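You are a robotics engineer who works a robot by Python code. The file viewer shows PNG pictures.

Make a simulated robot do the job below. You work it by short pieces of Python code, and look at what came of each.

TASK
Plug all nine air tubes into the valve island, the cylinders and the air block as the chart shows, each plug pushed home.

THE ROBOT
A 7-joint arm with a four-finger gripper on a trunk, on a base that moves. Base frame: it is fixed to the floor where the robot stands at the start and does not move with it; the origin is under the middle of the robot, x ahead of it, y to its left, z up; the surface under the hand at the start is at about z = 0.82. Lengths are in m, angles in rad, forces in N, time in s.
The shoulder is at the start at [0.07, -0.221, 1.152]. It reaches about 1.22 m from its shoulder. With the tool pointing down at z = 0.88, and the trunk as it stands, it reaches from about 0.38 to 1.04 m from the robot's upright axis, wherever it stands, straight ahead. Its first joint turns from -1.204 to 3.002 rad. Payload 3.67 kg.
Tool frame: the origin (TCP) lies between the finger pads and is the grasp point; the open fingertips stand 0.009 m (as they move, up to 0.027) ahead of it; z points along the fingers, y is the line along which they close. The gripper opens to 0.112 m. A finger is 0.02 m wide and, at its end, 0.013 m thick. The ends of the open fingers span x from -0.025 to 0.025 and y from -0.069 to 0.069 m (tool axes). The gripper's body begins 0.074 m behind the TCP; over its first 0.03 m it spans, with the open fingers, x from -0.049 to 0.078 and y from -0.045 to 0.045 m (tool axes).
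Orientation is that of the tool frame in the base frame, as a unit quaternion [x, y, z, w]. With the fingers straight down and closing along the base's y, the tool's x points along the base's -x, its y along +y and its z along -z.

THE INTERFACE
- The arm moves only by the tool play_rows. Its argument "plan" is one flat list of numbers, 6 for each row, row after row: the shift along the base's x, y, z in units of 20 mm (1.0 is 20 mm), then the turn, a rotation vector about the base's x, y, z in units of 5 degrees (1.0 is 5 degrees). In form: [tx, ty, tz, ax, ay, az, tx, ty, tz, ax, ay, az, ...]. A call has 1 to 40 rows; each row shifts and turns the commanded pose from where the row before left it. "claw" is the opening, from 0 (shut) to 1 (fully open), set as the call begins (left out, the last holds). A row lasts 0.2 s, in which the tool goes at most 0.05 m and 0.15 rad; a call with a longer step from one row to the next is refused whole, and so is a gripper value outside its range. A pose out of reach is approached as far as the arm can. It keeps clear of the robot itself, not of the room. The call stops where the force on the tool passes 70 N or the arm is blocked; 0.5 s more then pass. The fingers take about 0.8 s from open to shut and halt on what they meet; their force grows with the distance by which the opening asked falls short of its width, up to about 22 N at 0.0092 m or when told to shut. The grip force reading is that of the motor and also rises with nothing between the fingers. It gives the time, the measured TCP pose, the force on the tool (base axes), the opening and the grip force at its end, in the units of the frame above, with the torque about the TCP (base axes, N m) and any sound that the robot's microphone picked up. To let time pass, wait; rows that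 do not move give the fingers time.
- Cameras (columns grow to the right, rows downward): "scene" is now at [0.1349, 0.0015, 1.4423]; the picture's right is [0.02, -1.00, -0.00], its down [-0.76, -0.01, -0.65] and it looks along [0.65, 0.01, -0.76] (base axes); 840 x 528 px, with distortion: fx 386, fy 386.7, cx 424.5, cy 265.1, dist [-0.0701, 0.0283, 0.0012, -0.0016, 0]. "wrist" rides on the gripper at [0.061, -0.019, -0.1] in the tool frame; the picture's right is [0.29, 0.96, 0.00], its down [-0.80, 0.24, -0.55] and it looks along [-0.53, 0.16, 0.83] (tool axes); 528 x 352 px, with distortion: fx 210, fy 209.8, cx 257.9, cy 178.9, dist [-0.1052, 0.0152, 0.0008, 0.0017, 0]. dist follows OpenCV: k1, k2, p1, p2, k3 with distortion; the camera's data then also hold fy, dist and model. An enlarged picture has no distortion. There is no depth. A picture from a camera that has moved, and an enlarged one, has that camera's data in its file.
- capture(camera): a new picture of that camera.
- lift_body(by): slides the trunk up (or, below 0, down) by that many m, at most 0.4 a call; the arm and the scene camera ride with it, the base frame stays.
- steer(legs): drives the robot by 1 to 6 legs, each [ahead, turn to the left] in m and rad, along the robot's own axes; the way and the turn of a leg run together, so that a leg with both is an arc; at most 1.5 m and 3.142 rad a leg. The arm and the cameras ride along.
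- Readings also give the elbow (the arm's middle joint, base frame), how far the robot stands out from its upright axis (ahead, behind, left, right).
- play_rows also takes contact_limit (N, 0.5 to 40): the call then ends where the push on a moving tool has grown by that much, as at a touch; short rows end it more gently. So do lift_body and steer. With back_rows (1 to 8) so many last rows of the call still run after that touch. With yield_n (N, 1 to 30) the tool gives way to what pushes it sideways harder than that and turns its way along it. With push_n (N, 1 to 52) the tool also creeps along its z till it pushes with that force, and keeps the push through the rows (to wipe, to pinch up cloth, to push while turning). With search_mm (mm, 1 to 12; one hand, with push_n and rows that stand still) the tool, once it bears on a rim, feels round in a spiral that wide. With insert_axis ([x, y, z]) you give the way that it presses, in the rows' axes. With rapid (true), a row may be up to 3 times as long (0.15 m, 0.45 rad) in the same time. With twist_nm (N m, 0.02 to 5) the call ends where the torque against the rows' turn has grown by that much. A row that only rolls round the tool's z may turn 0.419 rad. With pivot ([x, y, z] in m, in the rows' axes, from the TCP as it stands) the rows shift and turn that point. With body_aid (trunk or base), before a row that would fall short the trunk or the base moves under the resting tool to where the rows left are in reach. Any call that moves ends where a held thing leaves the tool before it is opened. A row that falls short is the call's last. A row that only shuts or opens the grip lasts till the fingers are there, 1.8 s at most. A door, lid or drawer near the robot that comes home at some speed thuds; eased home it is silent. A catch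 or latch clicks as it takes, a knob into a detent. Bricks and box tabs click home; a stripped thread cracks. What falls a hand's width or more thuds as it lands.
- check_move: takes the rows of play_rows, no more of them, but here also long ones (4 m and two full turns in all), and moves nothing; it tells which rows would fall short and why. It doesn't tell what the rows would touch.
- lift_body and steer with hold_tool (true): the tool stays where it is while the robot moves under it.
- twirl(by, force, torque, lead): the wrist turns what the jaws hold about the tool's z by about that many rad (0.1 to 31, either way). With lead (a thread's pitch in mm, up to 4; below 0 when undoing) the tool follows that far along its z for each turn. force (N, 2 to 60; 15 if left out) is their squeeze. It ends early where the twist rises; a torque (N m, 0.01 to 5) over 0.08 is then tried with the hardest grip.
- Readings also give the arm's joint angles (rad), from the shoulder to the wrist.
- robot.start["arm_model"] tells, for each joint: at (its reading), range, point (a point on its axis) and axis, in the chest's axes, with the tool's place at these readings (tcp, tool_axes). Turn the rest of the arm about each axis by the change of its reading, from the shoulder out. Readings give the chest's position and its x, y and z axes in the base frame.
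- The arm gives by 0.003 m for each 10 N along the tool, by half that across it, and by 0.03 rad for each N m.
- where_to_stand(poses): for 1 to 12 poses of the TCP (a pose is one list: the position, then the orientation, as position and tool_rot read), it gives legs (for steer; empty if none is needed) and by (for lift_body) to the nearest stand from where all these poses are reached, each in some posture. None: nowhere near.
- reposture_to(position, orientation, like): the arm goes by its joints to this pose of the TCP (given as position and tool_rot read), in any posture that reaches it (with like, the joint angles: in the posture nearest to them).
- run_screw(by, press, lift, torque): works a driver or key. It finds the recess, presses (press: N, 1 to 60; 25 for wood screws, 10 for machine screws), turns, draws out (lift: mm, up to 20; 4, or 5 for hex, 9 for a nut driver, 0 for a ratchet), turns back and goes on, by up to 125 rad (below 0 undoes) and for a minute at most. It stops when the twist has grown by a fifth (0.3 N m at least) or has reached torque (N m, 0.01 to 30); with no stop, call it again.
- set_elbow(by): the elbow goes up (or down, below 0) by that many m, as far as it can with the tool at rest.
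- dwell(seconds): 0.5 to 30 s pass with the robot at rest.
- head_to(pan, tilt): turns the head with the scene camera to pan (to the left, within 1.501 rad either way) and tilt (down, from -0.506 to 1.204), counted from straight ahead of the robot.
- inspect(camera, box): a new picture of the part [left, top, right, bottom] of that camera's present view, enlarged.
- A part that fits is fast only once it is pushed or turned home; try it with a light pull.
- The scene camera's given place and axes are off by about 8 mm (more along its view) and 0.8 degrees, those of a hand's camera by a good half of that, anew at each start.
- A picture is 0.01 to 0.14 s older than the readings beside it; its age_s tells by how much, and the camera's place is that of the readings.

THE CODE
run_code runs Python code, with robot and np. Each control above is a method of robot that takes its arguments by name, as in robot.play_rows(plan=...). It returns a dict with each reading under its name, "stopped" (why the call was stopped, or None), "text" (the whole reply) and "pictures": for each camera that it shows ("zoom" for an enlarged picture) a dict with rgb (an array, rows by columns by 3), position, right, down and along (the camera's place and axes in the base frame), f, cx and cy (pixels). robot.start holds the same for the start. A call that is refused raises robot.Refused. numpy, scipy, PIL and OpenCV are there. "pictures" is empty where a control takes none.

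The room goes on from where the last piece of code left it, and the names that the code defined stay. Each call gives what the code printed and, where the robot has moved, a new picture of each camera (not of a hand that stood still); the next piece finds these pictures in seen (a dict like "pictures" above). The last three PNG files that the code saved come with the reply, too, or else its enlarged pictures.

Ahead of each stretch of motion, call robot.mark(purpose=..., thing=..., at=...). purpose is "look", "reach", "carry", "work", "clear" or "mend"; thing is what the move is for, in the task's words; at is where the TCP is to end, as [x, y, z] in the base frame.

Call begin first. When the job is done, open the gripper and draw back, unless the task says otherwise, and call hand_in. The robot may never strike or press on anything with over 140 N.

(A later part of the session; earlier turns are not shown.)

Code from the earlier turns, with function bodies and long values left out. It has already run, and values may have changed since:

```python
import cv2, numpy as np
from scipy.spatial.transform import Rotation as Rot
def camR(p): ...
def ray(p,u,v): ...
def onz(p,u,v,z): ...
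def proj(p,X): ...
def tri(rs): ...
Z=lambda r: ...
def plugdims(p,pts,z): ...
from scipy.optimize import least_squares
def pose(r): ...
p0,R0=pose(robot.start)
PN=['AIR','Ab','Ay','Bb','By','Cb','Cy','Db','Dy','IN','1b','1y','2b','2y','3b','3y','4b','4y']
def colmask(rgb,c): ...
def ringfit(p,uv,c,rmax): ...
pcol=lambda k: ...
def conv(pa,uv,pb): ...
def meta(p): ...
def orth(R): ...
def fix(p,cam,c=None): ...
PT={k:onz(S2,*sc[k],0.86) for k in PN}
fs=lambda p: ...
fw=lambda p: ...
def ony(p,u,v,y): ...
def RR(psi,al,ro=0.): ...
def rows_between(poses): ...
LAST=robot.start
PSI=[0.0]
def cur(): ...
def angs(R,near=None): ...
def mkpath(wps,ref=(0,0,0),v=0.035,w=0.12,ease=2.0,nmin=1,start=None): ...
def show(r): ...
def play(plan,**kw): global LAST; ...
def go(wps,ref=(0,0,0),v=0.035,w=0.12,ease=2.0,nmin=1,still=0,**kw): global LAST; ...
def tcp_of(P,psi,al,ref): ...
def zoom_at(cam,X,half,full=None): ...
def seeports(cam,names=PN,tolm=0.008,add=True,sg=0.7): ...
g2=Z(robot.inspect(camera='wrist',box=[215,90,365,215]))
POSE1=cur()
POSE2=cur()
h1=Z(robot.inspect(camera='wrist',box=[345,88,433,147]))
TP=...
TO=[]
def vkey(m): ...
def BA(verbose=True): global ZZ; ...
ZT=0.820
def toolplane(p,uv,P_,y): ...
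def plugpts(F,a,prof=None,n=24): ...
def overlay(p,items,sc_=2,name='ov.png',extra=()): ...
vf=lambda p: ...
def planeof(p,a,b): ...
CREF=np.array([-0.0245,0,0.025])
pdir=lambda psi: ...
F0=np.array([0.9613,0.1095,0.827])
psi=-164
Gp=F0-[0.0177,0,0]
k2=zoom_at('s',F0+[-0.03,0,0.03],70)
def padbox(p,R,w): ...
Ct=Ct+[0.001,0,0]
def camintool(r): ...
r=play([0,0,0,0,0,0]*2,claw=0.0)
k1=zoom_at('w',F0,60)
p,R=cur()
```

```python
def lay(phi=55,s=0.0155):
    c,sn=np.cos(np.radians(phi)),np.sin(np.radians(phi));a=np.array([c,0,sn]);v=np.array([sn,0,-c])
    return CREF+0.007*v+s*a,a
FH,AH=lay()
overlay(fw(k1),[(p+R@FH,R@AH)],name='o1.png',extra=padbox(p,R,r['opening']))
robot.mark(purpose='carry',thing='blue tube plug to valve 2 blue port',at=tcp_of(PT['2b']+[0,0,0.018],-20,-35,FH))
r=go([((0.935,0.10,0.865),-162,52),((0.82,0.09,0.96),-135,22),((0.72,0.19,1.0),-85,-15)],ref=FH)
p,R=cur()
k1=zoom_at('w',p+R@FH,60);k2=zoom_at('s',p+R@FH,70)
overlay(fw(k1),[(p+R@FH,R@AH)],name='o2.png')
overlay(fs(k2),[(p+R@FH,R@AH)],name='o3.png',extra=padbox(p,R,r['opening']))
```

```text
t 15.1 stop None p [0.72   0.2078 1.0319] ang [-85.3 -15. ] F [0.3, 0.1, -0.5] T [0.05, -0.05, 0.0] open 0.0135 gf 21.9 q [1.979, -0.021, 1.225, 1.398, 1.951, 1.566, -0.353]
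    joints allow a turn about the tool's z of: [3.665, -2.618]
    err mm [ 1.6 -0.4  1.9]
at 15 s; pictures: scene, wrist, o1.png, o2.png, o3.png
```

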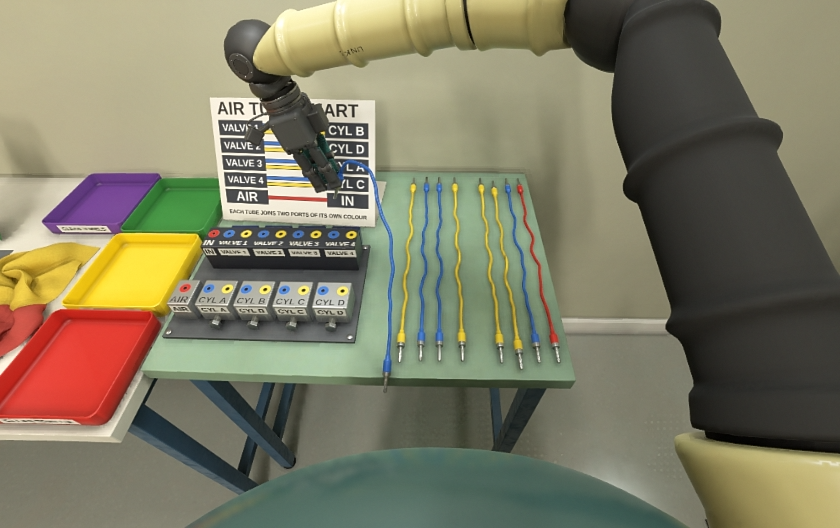

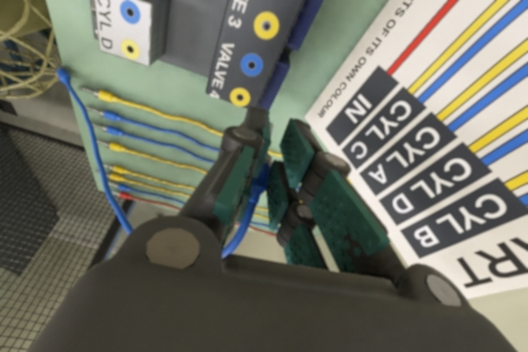

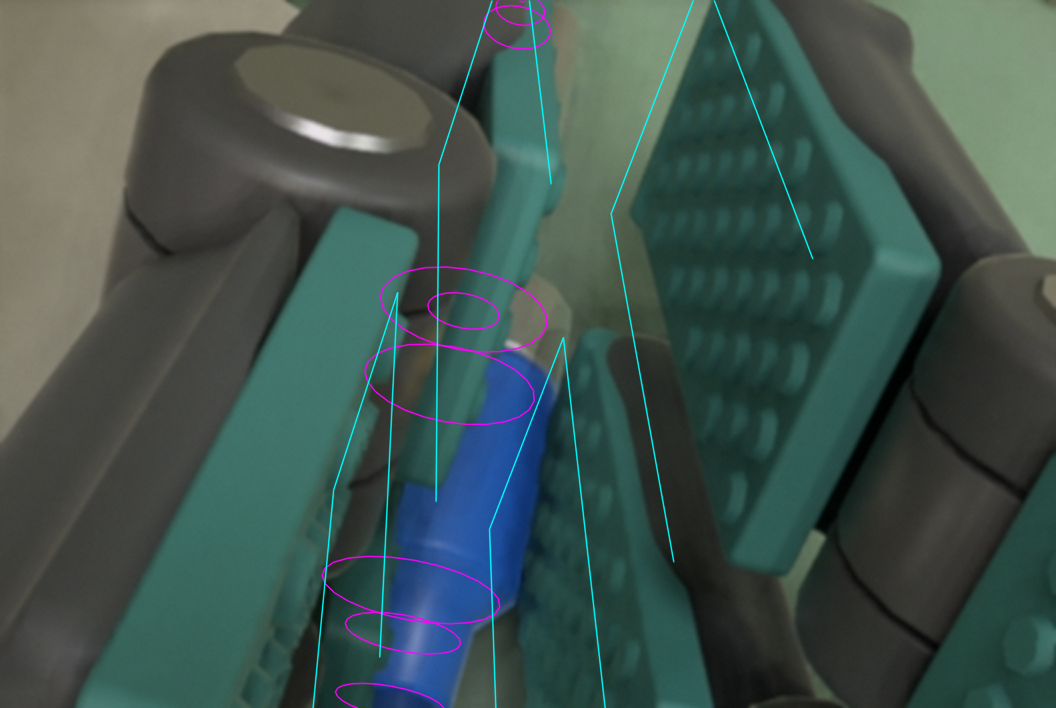

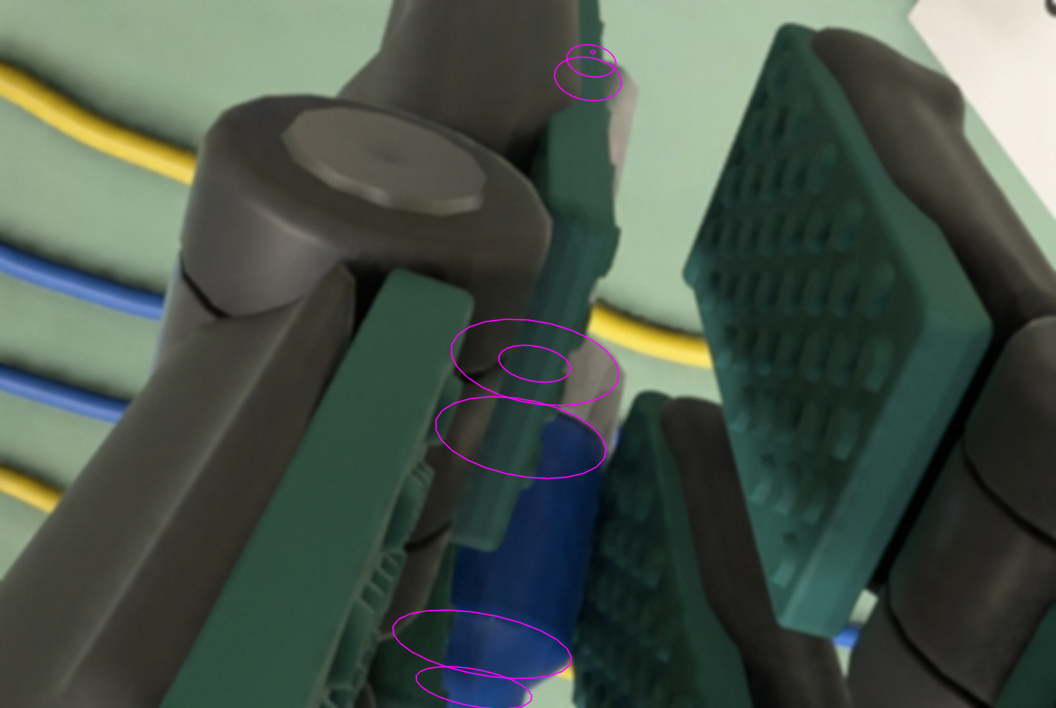

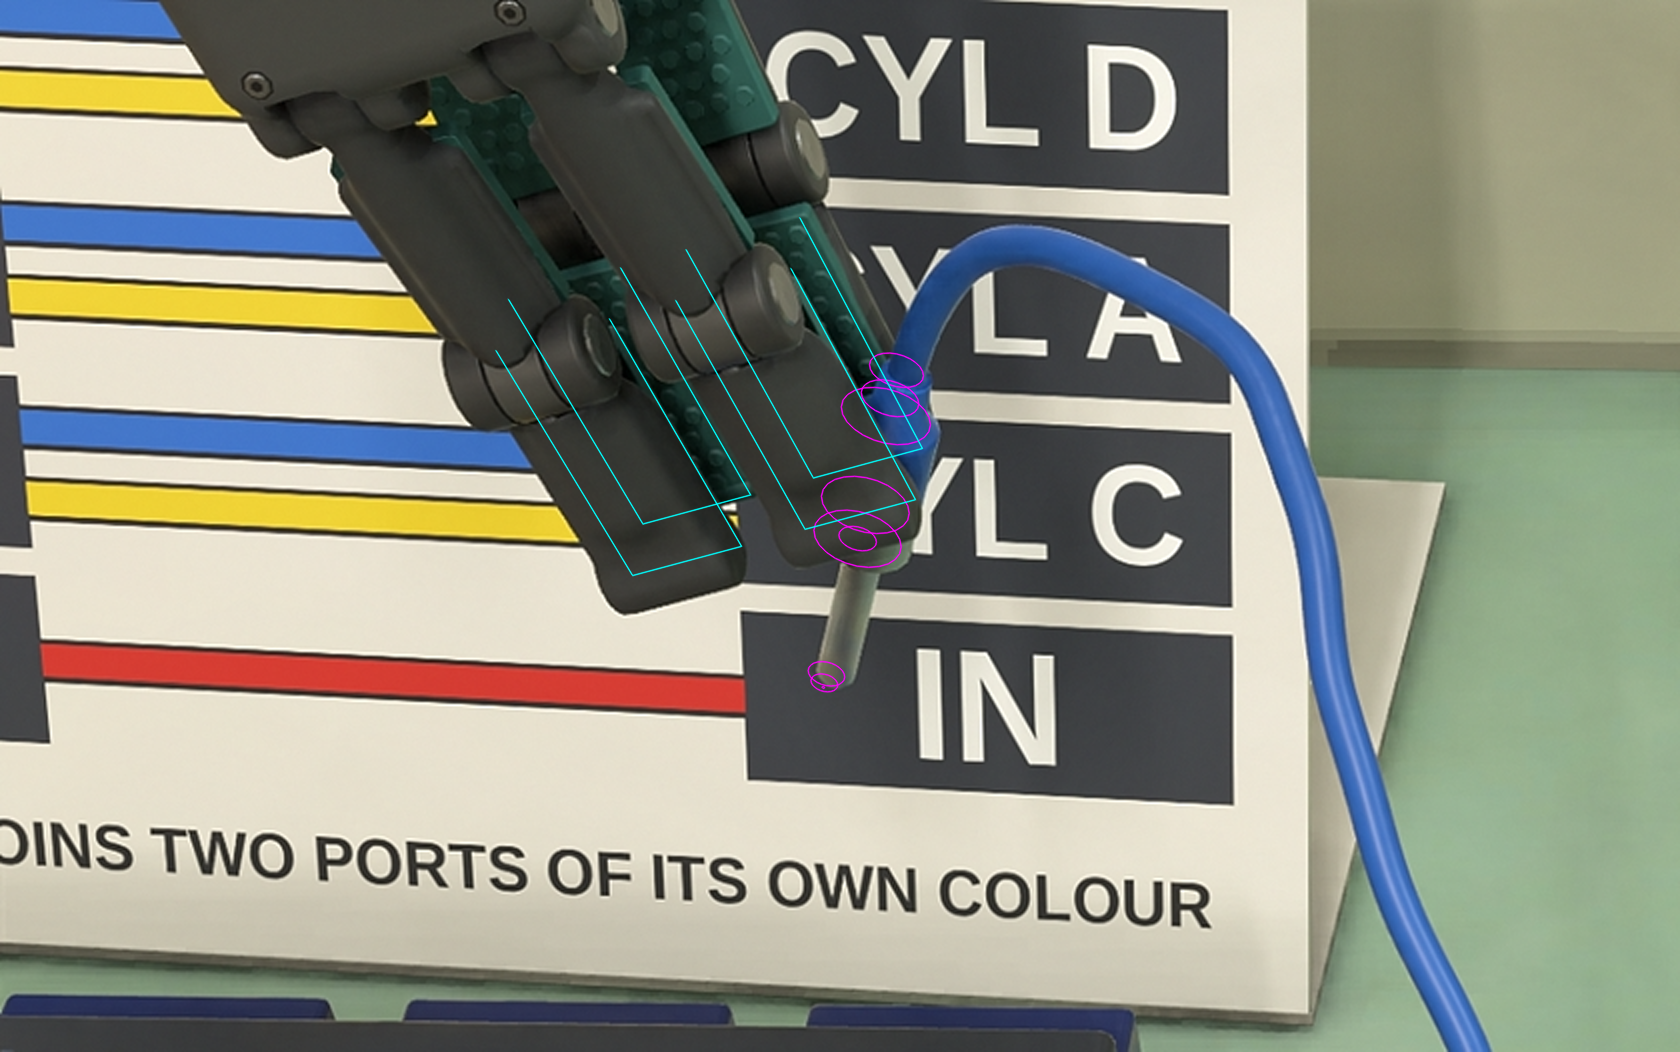

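```python
def cit(P_,c):
    p,R=P_;return R.T@(c['position']-p),Rot.from_matrix(RC0.T@R.T@orth(camR(c))).as_rotvec()
RC0=camintool(robot.start)[1]
print(cit((p0,R0),robot.start['pictures']['wrist']));print(cit(POSE1,g2));print(cit(POSE2,h1));print(cit(cur(),k1));print(cit(cur(),seen['wrist']))
print(k1['position'],seen['wrist']['position'])
print(open('now.json').read()[:1500] if 0 else '')
d=seeports('w')
k3=Z(robot.inspect(camera='scene',box=[330,320,450,400]))
```

```text
(array([ 0.0613, -0.019 , -0.0998]), array([-0., -0.,  0.]))
(array([ 0.0608, -0.0202, -0.0997]), array([ 0.0026, -0.0025, -0.0012]))
(array([ 0.0618, -0.0188, -0.0985]), array([ 0.0015, -0.003 , -0.0019]))
(array([ 0.0618, -0.0181, -0.0997]), array([ 0.0011, -0.0025, -0.0021]))
(array([ 0.0618, -0.0181, -0.0997]), array([ 0.0011, -0.0025, -0.0021]))
[0.6944 0.2914 1.1121] [0.6944 0.2914 1.1121]

Db [-0.4 -0.3]; Dy [-0.5 -0.1]; 3y [ 0.3 -0.4]; 4b [ 0.3 -0.2]; 4y [0.1 0. ];
at 15 s; pictures: 070_zoom.png, 071_zoom.png, 072_zoom.png
```

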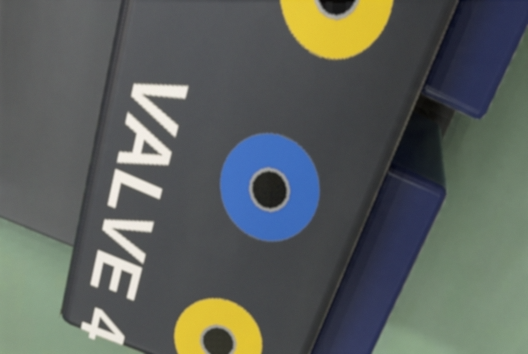

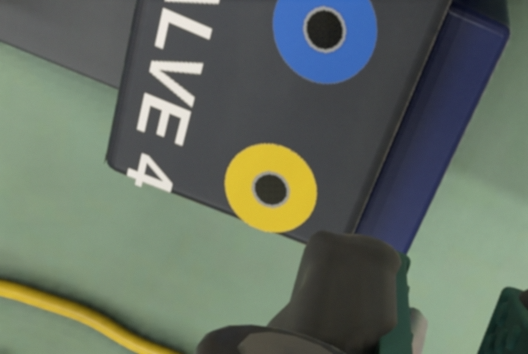

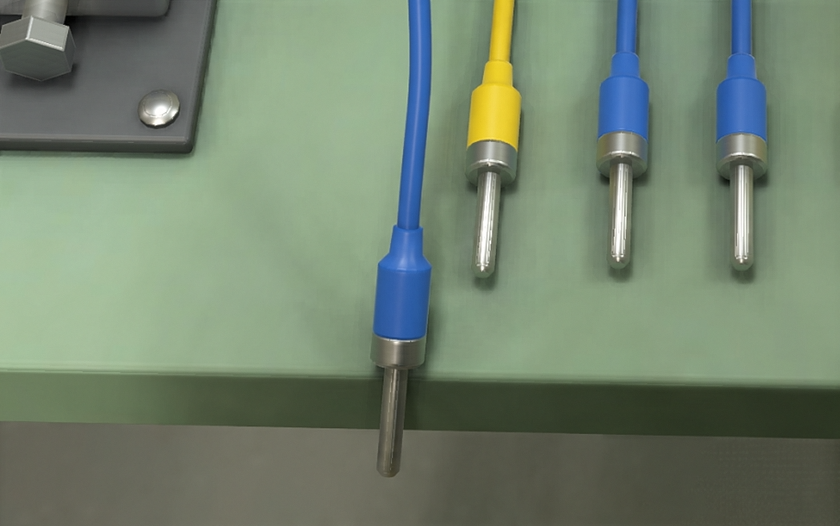

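```python
SAMP=[cit((p0,R0),robot.start['pictures']['wrist']),cit(POSE1,g2),cit(POSE2,h1),cit(cur(),k1)]
TC=np.array([0.0612,-0.019,-0.0998]);RC=RC0@Rot.from_rotvec(np.mean([s_[1] for s_ in SAMP],0)).as_matrix()
def toolof(c):
    R=orth(camR(c))@RC.T;return np.array(c['position'])-R@TC,R
_c={}
def cur():
    if _c.get('t') is not LAST:
        c=robot.capture(camera='wrist')['pictures']['wrist'];_c['t']=LAST;_c['P']=toolof(c);SAMP.append(cit(pose(LAST),c))
    return _c['P'][0].copy(),_c['P'][1].copy()
mp={id(p0):toolof(robot.start['pictures']['wrist']),id(POSE1[0]):toolof(g2),id(POSE2[0]):toolof(h1)}
TO=[(a,b,c,d_,mp[id(e[0])],f_) for a,b,c,d_,e,f_ in TO]
p,R=cur();m=meta(k2)
TO+=[('s','sc2',m,np.array([257,86.])/2,(p,R),1.5),('s','sc3',m,np.array([510,12.])/2,(p,R),1.5)]
s=BA(False)
print({k:PT[k] for k in('2b','Db','nt1','ft1')},{k:TP[k] for k in('pad0','pad3','sc2','sc3')})
def show(r):
    p,R=cur();print('t',r['time_s'],'stop',r['stopped'],'p',p,'ang',np.round(angs(R),1),'F',r['force'],'T',r['wrist_torque'],'open',r['opening'],'gf',r['grasp_force'],'q',r['joint angles'])
    ex=[l for l in r['text'].split('\n') if not any(l.startswith(k) for k in('time_s','position','tool_rot','force:','wrist_torque','opening','grasp_force','joint angles','elbow','trunk','robot x','stands','chest','head pan','joints allow','stopped in'))]
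    if ex: print('   ',' | '.join(ex))
def go(wps,ref=(0,0,0),v=0.035,w=0.12,ease=2.0,nmin=1,still=0,**kw):
    global LAST
    poses,psi=mkpath(wps,ref,v,w,ease,nmin);rows=rows_between(poses)+[0.]*6*still
    while rows:
        ch,rows=rows[:240],rows[240:]
        r=robot.play_rows(plan=ch,**kw);LAST=r
        if r['stopped']: break
    PSI[0]=angs(pose(r)[1],psi if not r['stopped'] else (psi+PSI[0])/2)[0];show(r)
    p,R=cur();print('    ref',p+R@np.array(ref),'err mm',np.round((p+R@np.array(ref)-np.array(wps[-1][0]))*1000,1));return r
overlay(fw(k1),[(p+R@FH,R@AH)],name='o2.png',extra=padbox(p,R,r['opening']))
overlay(fs(k2),[(p+R@FH,R@AH)],name='o3.png')
```

```text
cost 37.5 n 162 
s [-0.004   0.0014 -0.0097  0.0135 -0.0083 -0.0015] [0.0012 0.001  0.001  0.0013 0.0019 0.0016] 
w [-0.006   0.0036  0.0022  0.0044  0.0029 -0.0044] [0.0007 0.0006 0.0008 0.0017 0.0017 0.002 ] 
z [0.8788 0.899  0.8269] [0.0009 0.0009 0.0011]
{'2b': array([0.6965, 0.3582, 0.899 ]), 'Db': array([0.5665, 0.2101, 0.8788]), 'nt1': array([0.4524, 0.0611, 0.8271]), 'ft1': array([0.993 , 0.0592, 0.8269])} {'pad0': array([0.0245, 0.0568, 0.0069]), 'pad3': array([-0.0244,  0.0564,  0.007 ]), 'sc2': array([ 0.0191, -0.0403, -0.0883]), 'sc3': array([-0.0192, -0.0403, -0.0883])}
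at 15 s; pictures: o2.png, o3.png
```

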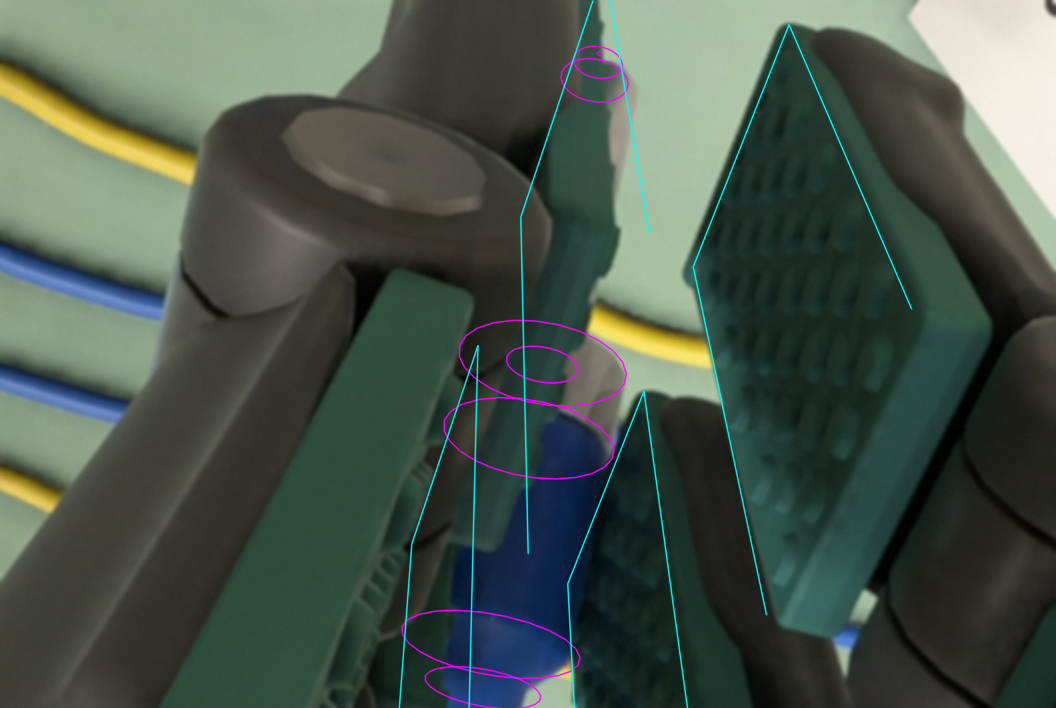

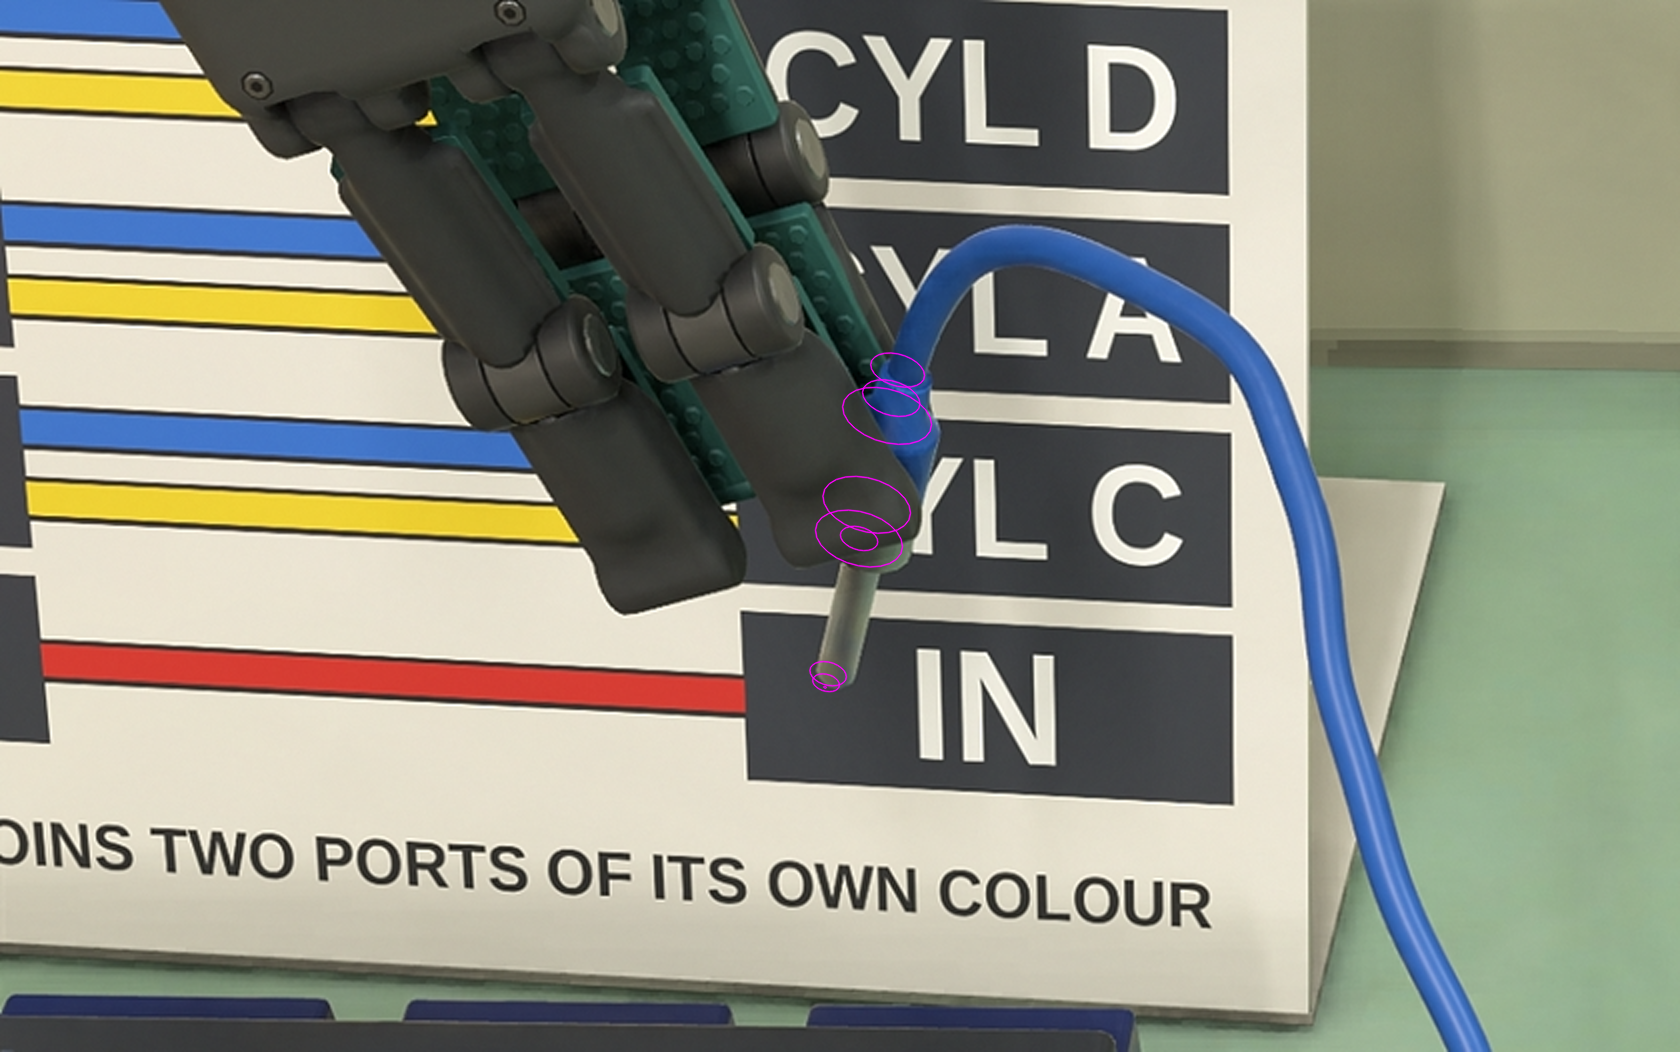

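```python
def lay(phi=55,s=0.0162,vv=0.0057):
    c,sn=np.cos(np.radians(phi)),np.sin(np.radians(phi));a=np.array([c,0,sn]);v=np.array([sn,0,-c])
    return CREF+vv*v+s*a,a
FH,AH=lay();print('nominal tip centre',FH+0.029*AH,'seen',toolplane(fs(k2),(836/2,670/2),(p,R),0))
TIP=FH+0.032*AH
P=PT['2b'].copy()
r=go([(P+[0.0,-0.05,0.045],-35,-31),(P+[0,0,0.007],-20,-35)],ref=TIP)
def ringpts(P,r_=0.0036):
    t=np.linspace(0,2*np.pi,33);return P+np.c_[r_*np.cos(t),r_*np.sin(t),0*t]
def viewport(P,both=True):
    global k1,k2
    p,R=cur();k2=zoom_at('s',P+[0,0,0.015],70);k1=zoom_at('w',P*0.5+0.5*(p+R@FH),44)
    ex=[ringpts(P),ringpts(P,0.011)]
    if both: overlay(fw(k1),[(p+R@FH,R@AH)],sc_=1.5,name='o2.png',extra=ex)
    q=fs(k2);u,v=proj(q,P+[0,0,0.015])[0];x0=int(np.clip(u-150,0,540));y0=int(np.clip(v-130,0,266))
    q=dict(q,rgb=q['rgb'][y0:y0+260,x0:x0+300],cx=q['cx']-x0,cy=q['cy']-y0)
    overlay(q,[(p+R@FH,R@AH)],sc_=3,name='o3.png',extra=ex);return q
q=viewport(P)
```

```text
nominal tip centre [0.0061 0.     0.0588] seen [0.0051 0.     0.0574]
t 18.0 stop None p [0.6689 0.37   0.9607] ang [-19.7 -34.6] F [-0.6, 0.1, -1.1] T [0.02, -0.03, 0.01] open 0.0135 gf 22.1 q [1.988, -0.314, 1.161, 1.459, 1.501, 1.389, -1.042]
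    ref [0.6955 0.3603 0.9059] err mm [-1.   2.1 -0.1]
at 18 s; pictures: scene, wrist, o2.png, o3.png
```

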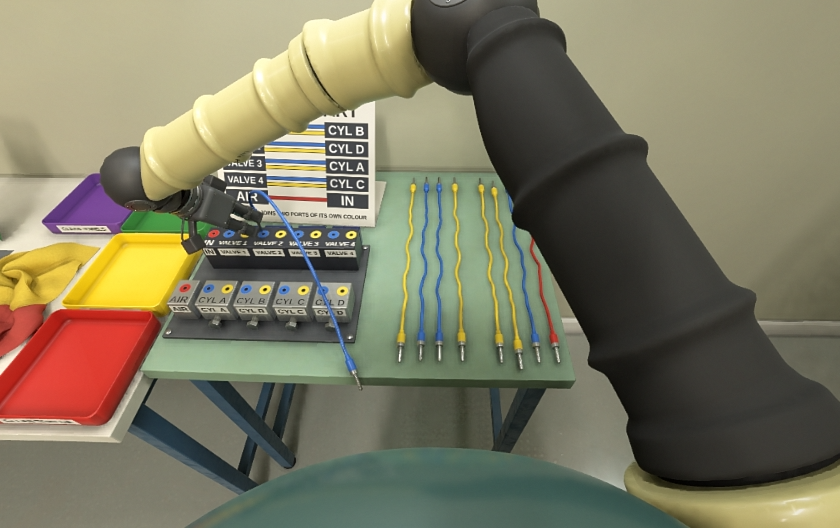

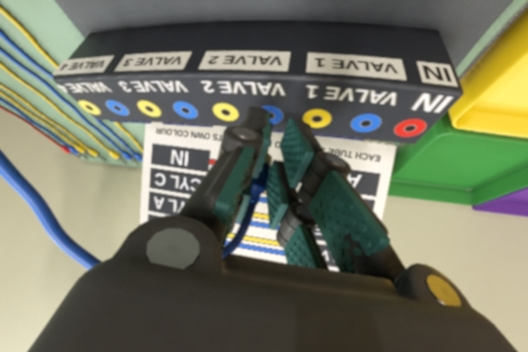

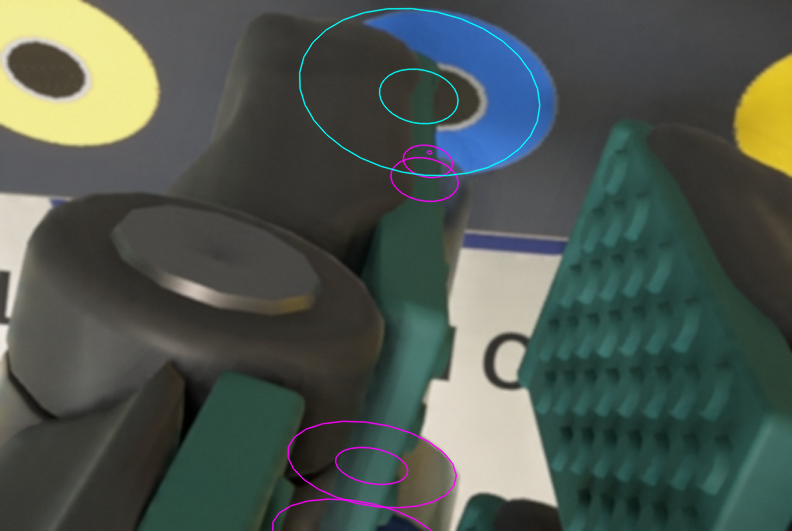

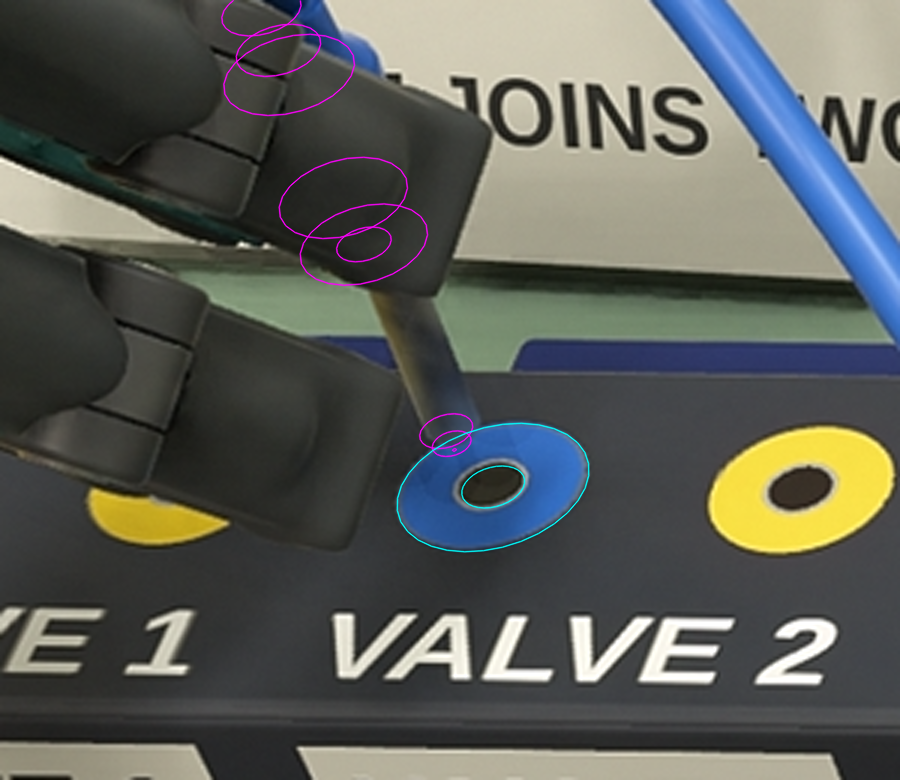

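```python
RING=0.0113
def ringcont(p,c):
    m=colmask2(p['rgb'],c).astype(np.uint8);cs,_=cv2.findContours(m,cv2.RETR_EXTERNAL,cv2.CHAIN_APPROX_NONE)
    cs=[k[:,0,:] for k in cs if len(k)>30]
    if not cs: return np.zeros((0,2))
    q=np.concatenate(cs).astype(float);h,w=m.shape;return q[(q[:,0]>1)&(q[:,0]<w-2)&(q[:,1]>1)&(q[:,1]<h-2)]
def colmask2(rgb,c):
    f=cv2.GaussianBlur(rgb.astype(np.float32),(0,0),0.8);R_,G_,B_=f[...,0],f[...,1],f[...,2]
    if c=='b': return (B_-R_>62)&(B_-G_>25)
    if c=='y': return (R_-B_>62)&(G_-B_>55)
    return (R_-G_>75)&(R_-B_>70)
def locate(names=None,verbose=True):
    """tool pose refined against the port rings seen by the wrist camera"""
    full=robot.capture(camera='wrist')['pictures']['wrist'];ff=fw(full);zs=[];use=[]
    for k in sorted(names or PN,key=lambda k:np.linalg.norm(PT[k]-ff['position'])):
        dv=PT[k]-ff['position'];dist=dv@ff['along']
        if dist/np.linalg.norm(dv)<0.55 or np.linalg.norm(dv)>0.35: continue
        u,v=proj(ff,PT[k])[0]
        if not(15<u<513 and 12<v<240): continue
        zz=None
        for c in zs:
            q=proj(fw(c),PT[k])[0];h,w=c['rgb'].shape[:2];m=c['f']*0.013/dist
            if m<q[0]<w-m and m<q[1]<h-m: zz=c;break
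        if zz is None: zz=zoom_at('w',PT[k],85,full);zs.append(zz)
        pts=ringcont(zz,pcol(k));n=np.c_[(pts-[zz['cx'],zz['cy']])/zz['f'],np.ones(len(pts))]
        use.append((k,n))
    o0=ff['position'];R0_=camR(ff);tp,_=toolof(full)
    def cam(x): 
        dR=Rot.from_rotvec(x[3:6]).as_matrix();return tp+x[:3]+dR@(o0-tp),dR@R0_
    def rad(x,k,n):
        o,R=cam(x);d=n@R.T;X=o+d*((PT[k][2]-o[2])/d[:,2])[:,None];return X[:,:2]-PT[k][:2]
    x=np.r_[np.zeros(6),RING]
    for tol in(0.004,0.0015,0.0007):
        sel=[]
        for k,n in use:
            e=rad(x,k,n);ok=np.abs(np.linalg.norm(e,axis=1)-x[6])<tol
            cover=len(set((np.arctan2(e[ok,1],e[ok,0])//(np.pi/9)).astype(int)))
            if cover>=(8 if tol>0.003 else 10): sel.append((k,n[ok][::max(1,ok.sum()//40)]))
        if not sel: print('no rings');return cur()
        f=lambda x:np.concatenate([x[:6]/[.001,.001,.001,.002,.002,.002],[(x[6]-RING)/0.0002]]+[(np.linalg.norm(rad(x,k,n),axis=1)-x[6])/0.0005 for k,n in sel])
        s=least_squares(f,x,x_scale=0.001,loss='soft_l1');x=s.x
    p,R=toolof(full)
    if verbose: print('rings',[k for k,_ in sel],'corr mm',np.round(x[:3]*1000,1),'mrad',np.round(x[3:6]*1000,1),'r',round(x[6]*1000,2),'rms',round(float(np.sqrt(np.mean(s.fun[7:]**2))*0.5),2))
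    return p+x[:3],Rot.from_rotvec(x[3:6]).as_matrix()@R
pl,Rl=locate();print(pl,cur()[0],pose(LAST)[0])
t=toolplane(q,(452/3-0.33,423/3-0.33),(pl,Rl),0.0005);print('tip centre in tool',t,FH+0.029*AH,'world',pl+Rl@t-P)
```

```text
rings ['1y', '2b', '1b', '2y', 'IN', '3b', '3y', '4b', '4y'] corr mm [ 0.6 -1.8 -0. ] mrad [0.2 2.3 0.5] r 10.63 rms 0.2
[0.6695 0.3682 0.9607] [0.6689 0.37   0.9607] [0.6692 0.3687 0.9607]
tip centre in tool [0.0059 0.0005 0.0574] [0.0061 0.     0.0588] world [-0.0008  0.001   0.011 ]
at 18 s; pictures: 083_zoom.png, 084_zoom.png, 085_zoom.png
```

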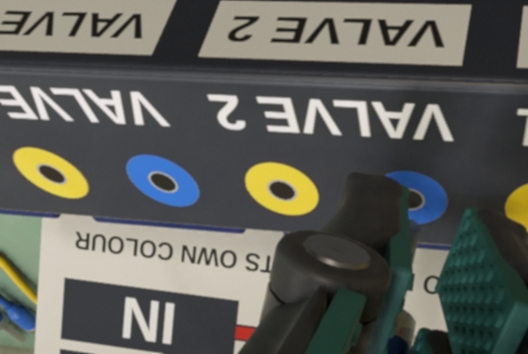

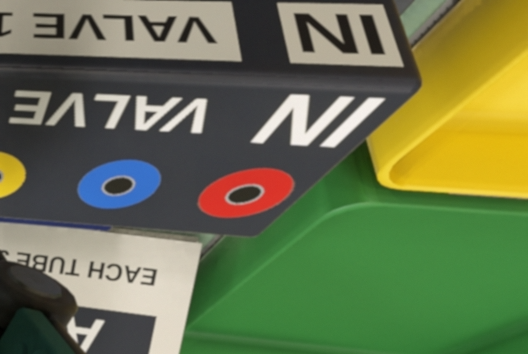

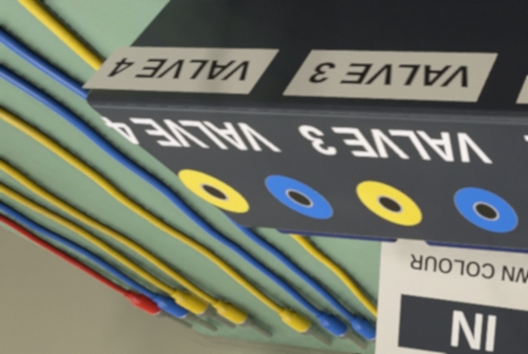

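```python
RING=0.0106
EST={'p':pl.copy(),'R':Rl.copy(),'vp':0.0004**2,'vr':0.0012**2}
def fuse(p,R,sp,sr):
    k=EST['vp']/(EST['vp']+sp**2);EST['p']=EST['p']+k*(p-EST['p']);EST['vp']*=1-k
    k=EST['vr']/(EST['vr']+sr**2);EST['R']=Rot.from_rotvec(k*Rot.from_matrix(R@EST['R'].T).as_rotvec()).as_matrix()@EST['R'];EST['vr']*=1-k
def cur(): return EST['p'].copy(),EST['R'].copy()
def track(plan,r,free=False):
    global LAST
    LAST=r;a=np.array(plan,float).reshape(-1,6)
    EST['p']=EST['p']+a[:,:3].sum(0)*0.02
    for w_ in a[:,3:]: EST['R']=Rot.from_rotvec(w_*np.radians(5)).as_matrix()@EST['R']
    L=np.linalg.norm(a[:,:3],axis=1).sum()*0.02;A_=np.linalg.norm(a[:,3:],axis=1).sum()*np.radians(5)
    EST['vp']+=min(0.0008,0.0002+0.004*L+0.0005*A_)**2;EST['vr']+=min(0.003,0.0005+0.01*L+0.003*A_)**2
    c=toolof(robot.capture(camera='wrist')['pictures']['wrist']);m=pose(r)
    pm=(c[0]+m[0])/2;Rm=Rot.from_matrix([c[1],m[1]]).mean().as_matrix()
    EST['inn']=(pm-EST['p'])*1000
    if r['stopped'] or free or np.linalg.norm(pm-EST['p'])>0.003: EST['vp']=1.
    if np.linalg.norm(Rot.from_matrix(Rm@EST['R'].T).as_rotvec())>0.012: EST['vr']=1.
    fuse(pm,Rm,0.0007,0.0015)
def play(plan,**kw):
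    r=robot.play_rows(plan=plan,**kw);track(plan,r,'push_n' in kw or 'yield_n' in kw);PSI[0]=angs(cur()[1])[0];show(r);return r
def go(wps,ref=(0,0,0),v=0.035,w=0.12,ease=2.0,nmin=1,still=0,**kw):
    poses,psi=mkpath(wps,ref,v,w,ease,nmin);rows=rows_between(poses)+[0.]*6*still
    while rows:
        ch,rows=rows[:240],rows[240:]
        r=robot.play_rows(plan=ch,**kw);track(ch,r,'push_n' in kw)
        if r['stopped']: break
    PSI[0]=angs(pose(r)[1],psi if not r['stopped'] else (psi+PSI[0])/2)[0];show(r)
    p,R=cur();print('    ref',p+R@np.array(ref),'err mm',np.round((p+R@np.array(ref)-np.array(wps[-1][0]))*1000,1),'inn',np.round(EST['inn'],1));return r
def show(r):
    p,R=cur();print('t',r['time_s'],'stop',(r['stopped'] or '')[:70],'p',p,'ang',np.round(angs(R),1),'F',r['force'],'T',r['wrist_torque'],'open',r['opening'],'gf',r['grasp_force'],'q',np.round(r['joint angles'],1))
    ex=[l for l in r['text'].split('\n') if not any(l.startswith(k) for k in('time_s','position','tool_rot','force:','wrist_torque','opening','grasp_force','joint angles','elbow','trunk','robot x','stands','chest','head pan','joints allow','stopped in'))]
    if ex: print('   ',' | '.join(ex))
FH=t-0.029*AH;TIP=FH+0.032*AH
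robot.mark(purpose='work',thing='blue tube plug into valve 2 blue port',at=tcp_of(P,-20,-8,FH))
r=go([(P+[0,0,0.003],-20,-35),(P+[0,0,-0.014],-20,-35)],ref=TIP,v=0.004,ease=1,still=2,contact_limit=4)
q=viewport(P)
```

```text
t 20.0 stop stopped in row 8: the force on the tool changed by as much as was aske p [0.6687 0.3671 0.9416] ang [-19.8 -35.2] F [-1.6, -0.4, -1.9] T [0.01, 0.08, -0.06] open 0.0135 gf 21.9 q [ 2.  -0.3  1.1  1.5  1.5  1.4 -1. ]
    ref [0.6955 0.358  0.8883] err mm [-1.  -0.1  3.3] inn [-1.2 -0.2  3.2]
at 20 s; pictures: scene, wrist, o2.png, o3.png
```

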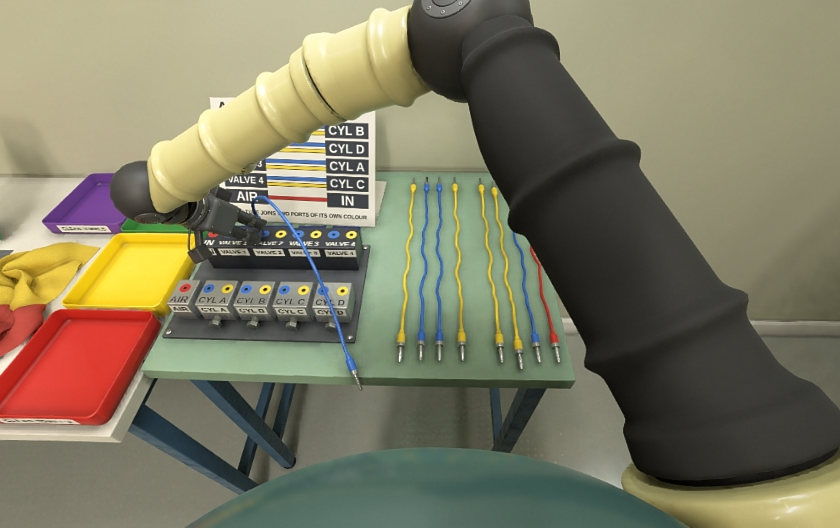

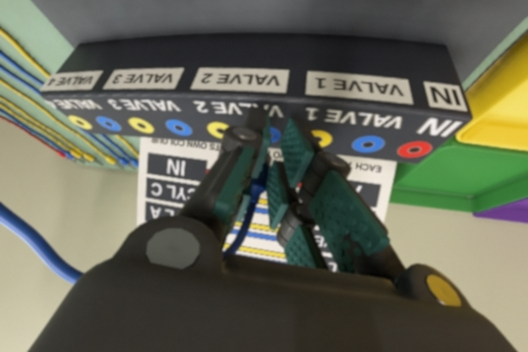

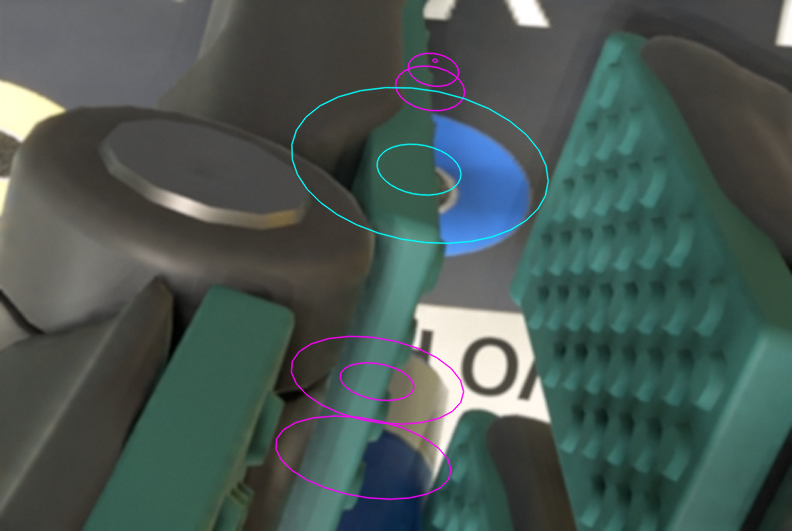

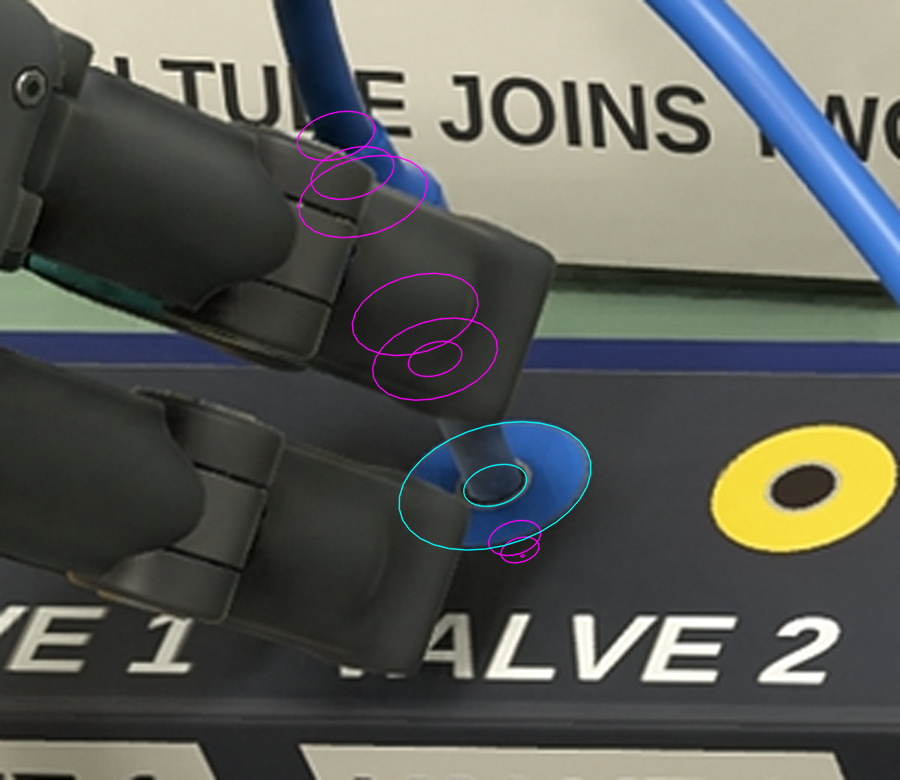

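```python
def relocate(names=None):
    pl,Rl=locate(names);EST['vp']+=0.0003**2;fuse(pl,Rl,0.0003,0.0012);return cur()
p,R=relocate();Fw=p+R@FH;print('collar face',Fw-P)
A2=np.array([np.sin(np.radians(10)),0,np.cos(np.radians(10))]);F2H=np.array([-0.017,0,0.025])+0.0115*A2
zF=Fw[2]
r=go([(np.r_[P[:2],zF+0.017],-20,-10)],ref=F2H-0.017*A2,w=0.11,ease=1,claw=0.155)
FH,AH=F2H,A2
q=viewport(P)
```

```text
rings ['1y', '1b', '2y', 'IN', '3b', '3y', '4b', '4y'] corr mm [-1.   1.  -0.9] mrad [1.1 1.4 2.9] r 10.67 rms 0.21
collar face [-0.001   0.0001  0.0209]
t 21.7 stop  p [0.6768 0.365  0.9531] ang [-20.1 -10. ] F [-0.9, 0.2, 0.0] T [0.02, 0.01, 0.01] open 0.0176 gf 0.1 q [ 1.8 -0.2  1.3  1.3  1.7  1.4 -1.3]
    ref [0.6966 0.3577 0.9369] err mm [ 0.1 -0.5  0. ] inn [ 0.3 -1.1  0. ]
at 22 s; pictures: scene, wrist, o2.png, o3.png
```

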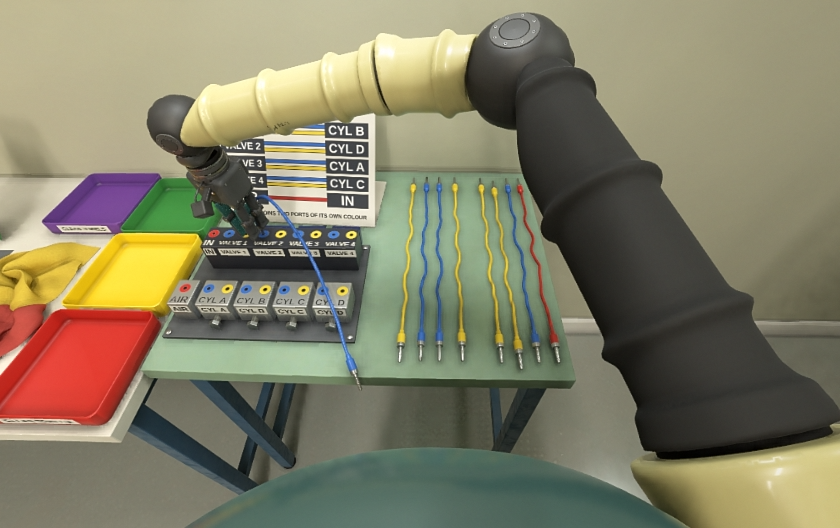

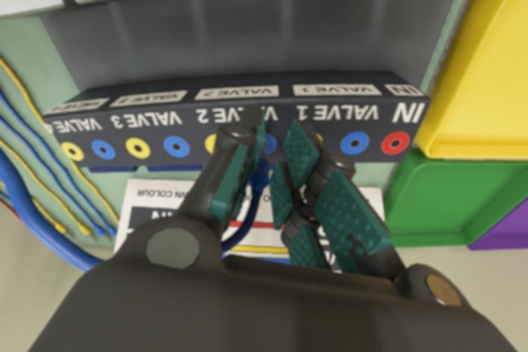

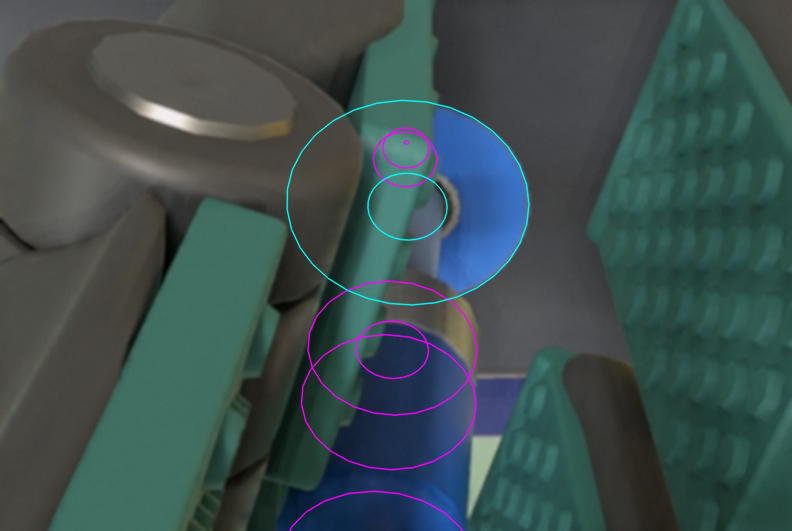

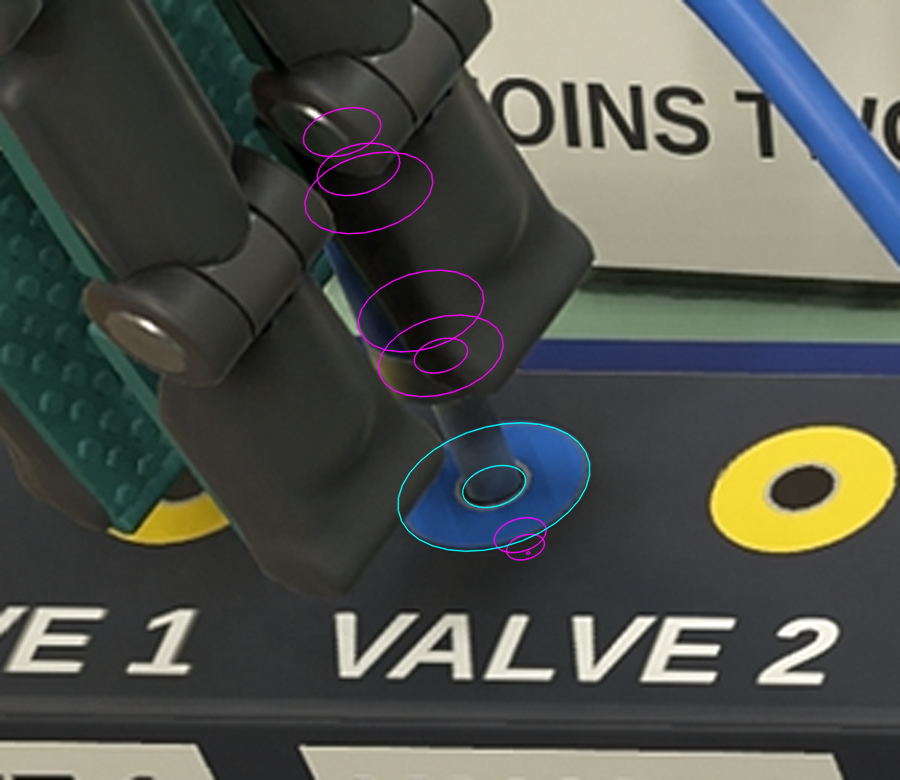

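```python
r=play([0.]*6,claw=0.0)
r=go([(P+[0,0,-0.004],-20,-10)],ref=FH,v=0.004,ease=1,still=2,contact_limit=22)
print(r['text'])
p,R=relocate();print('collar face',p+R@FH-P)
q=viewport(P)
```

```text
t 22.9 stop  p [0.6769 0.3648 0.9531] ang [-20.1 -10. ] F [1.0, -0.4, 0.5] T [0.0, -0.01, -0.02] open 0.0137 gf 22.0 q [ 1.8 -0.2  1.3  1.3  1.7  1.4 -1.3]
    mean force: [-0.18, 0.33, 0.13]
t 25.1 stop  p [0.6772 0.3653 0.9343] ang [-20.1 -10.2] F [0.5, 1.7, 13.3] T [-0.09, -0.23, 0.01] open 0.0137 gf 21.7 q [ 1.8 -0.2  1.3  1.3  1.7  1.3 -1.3]
    mean force: [-0.27, 1.8, 14.38] | heard: snap
    ref [0.6971 0.3581 0.9012] err mm [ 0.6 -0.1  6.2] inn [ 0.5 -0.1  6.1]
time_s: 25.1
position: [0.6767, 0.3659, 0.9353]
tool_rot: [0.174, 0.981, -0.015, 0.091]
force: [0.5, 1.7, 13.3]
mean force: [-0.27, 1.8, 14.38]
wrist_torque: [-0.09, -0.23, 0.01]
opening: 0.0137
grasp_force: 21.7
joint angles: [1.827, -0.206, 1.276, 1.347, 1.719, 1.347, -1.274]
elbow: [0.5578, -0.0806, 1.2721]
joints allow a turn about the tool's z of: [4.363, -1.745]
trunk travel left (down, up): [-0.6, 0.24]
robot x, y, heading: [-0.0032, 0.0034, -0.001]
stands out: [0.713, 0.28, 0.426, 0.301]
chest position: [0.0002, -0.0001, 1.1518]
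chest axes: [[1.0, 0.0001, 0.0006], [-0.0001, 1.0, 0.0004], [-0.0006, -0.0004, 1.0]]
head pan, tilt: [0.019, 0.857]
heard: snap
rings ['2y', '1b', '3b', 'IN', '3y', '4b', '4y'] corr mm [-0.9  0.6  1. ] mrad [0.9 0.9 1.8] r 10.61 rms 0.16
collar face [ 0.0003 -0.0001  0.0022]
at 25 s; pictures: scene, wrist, o2.png, o3.png
```

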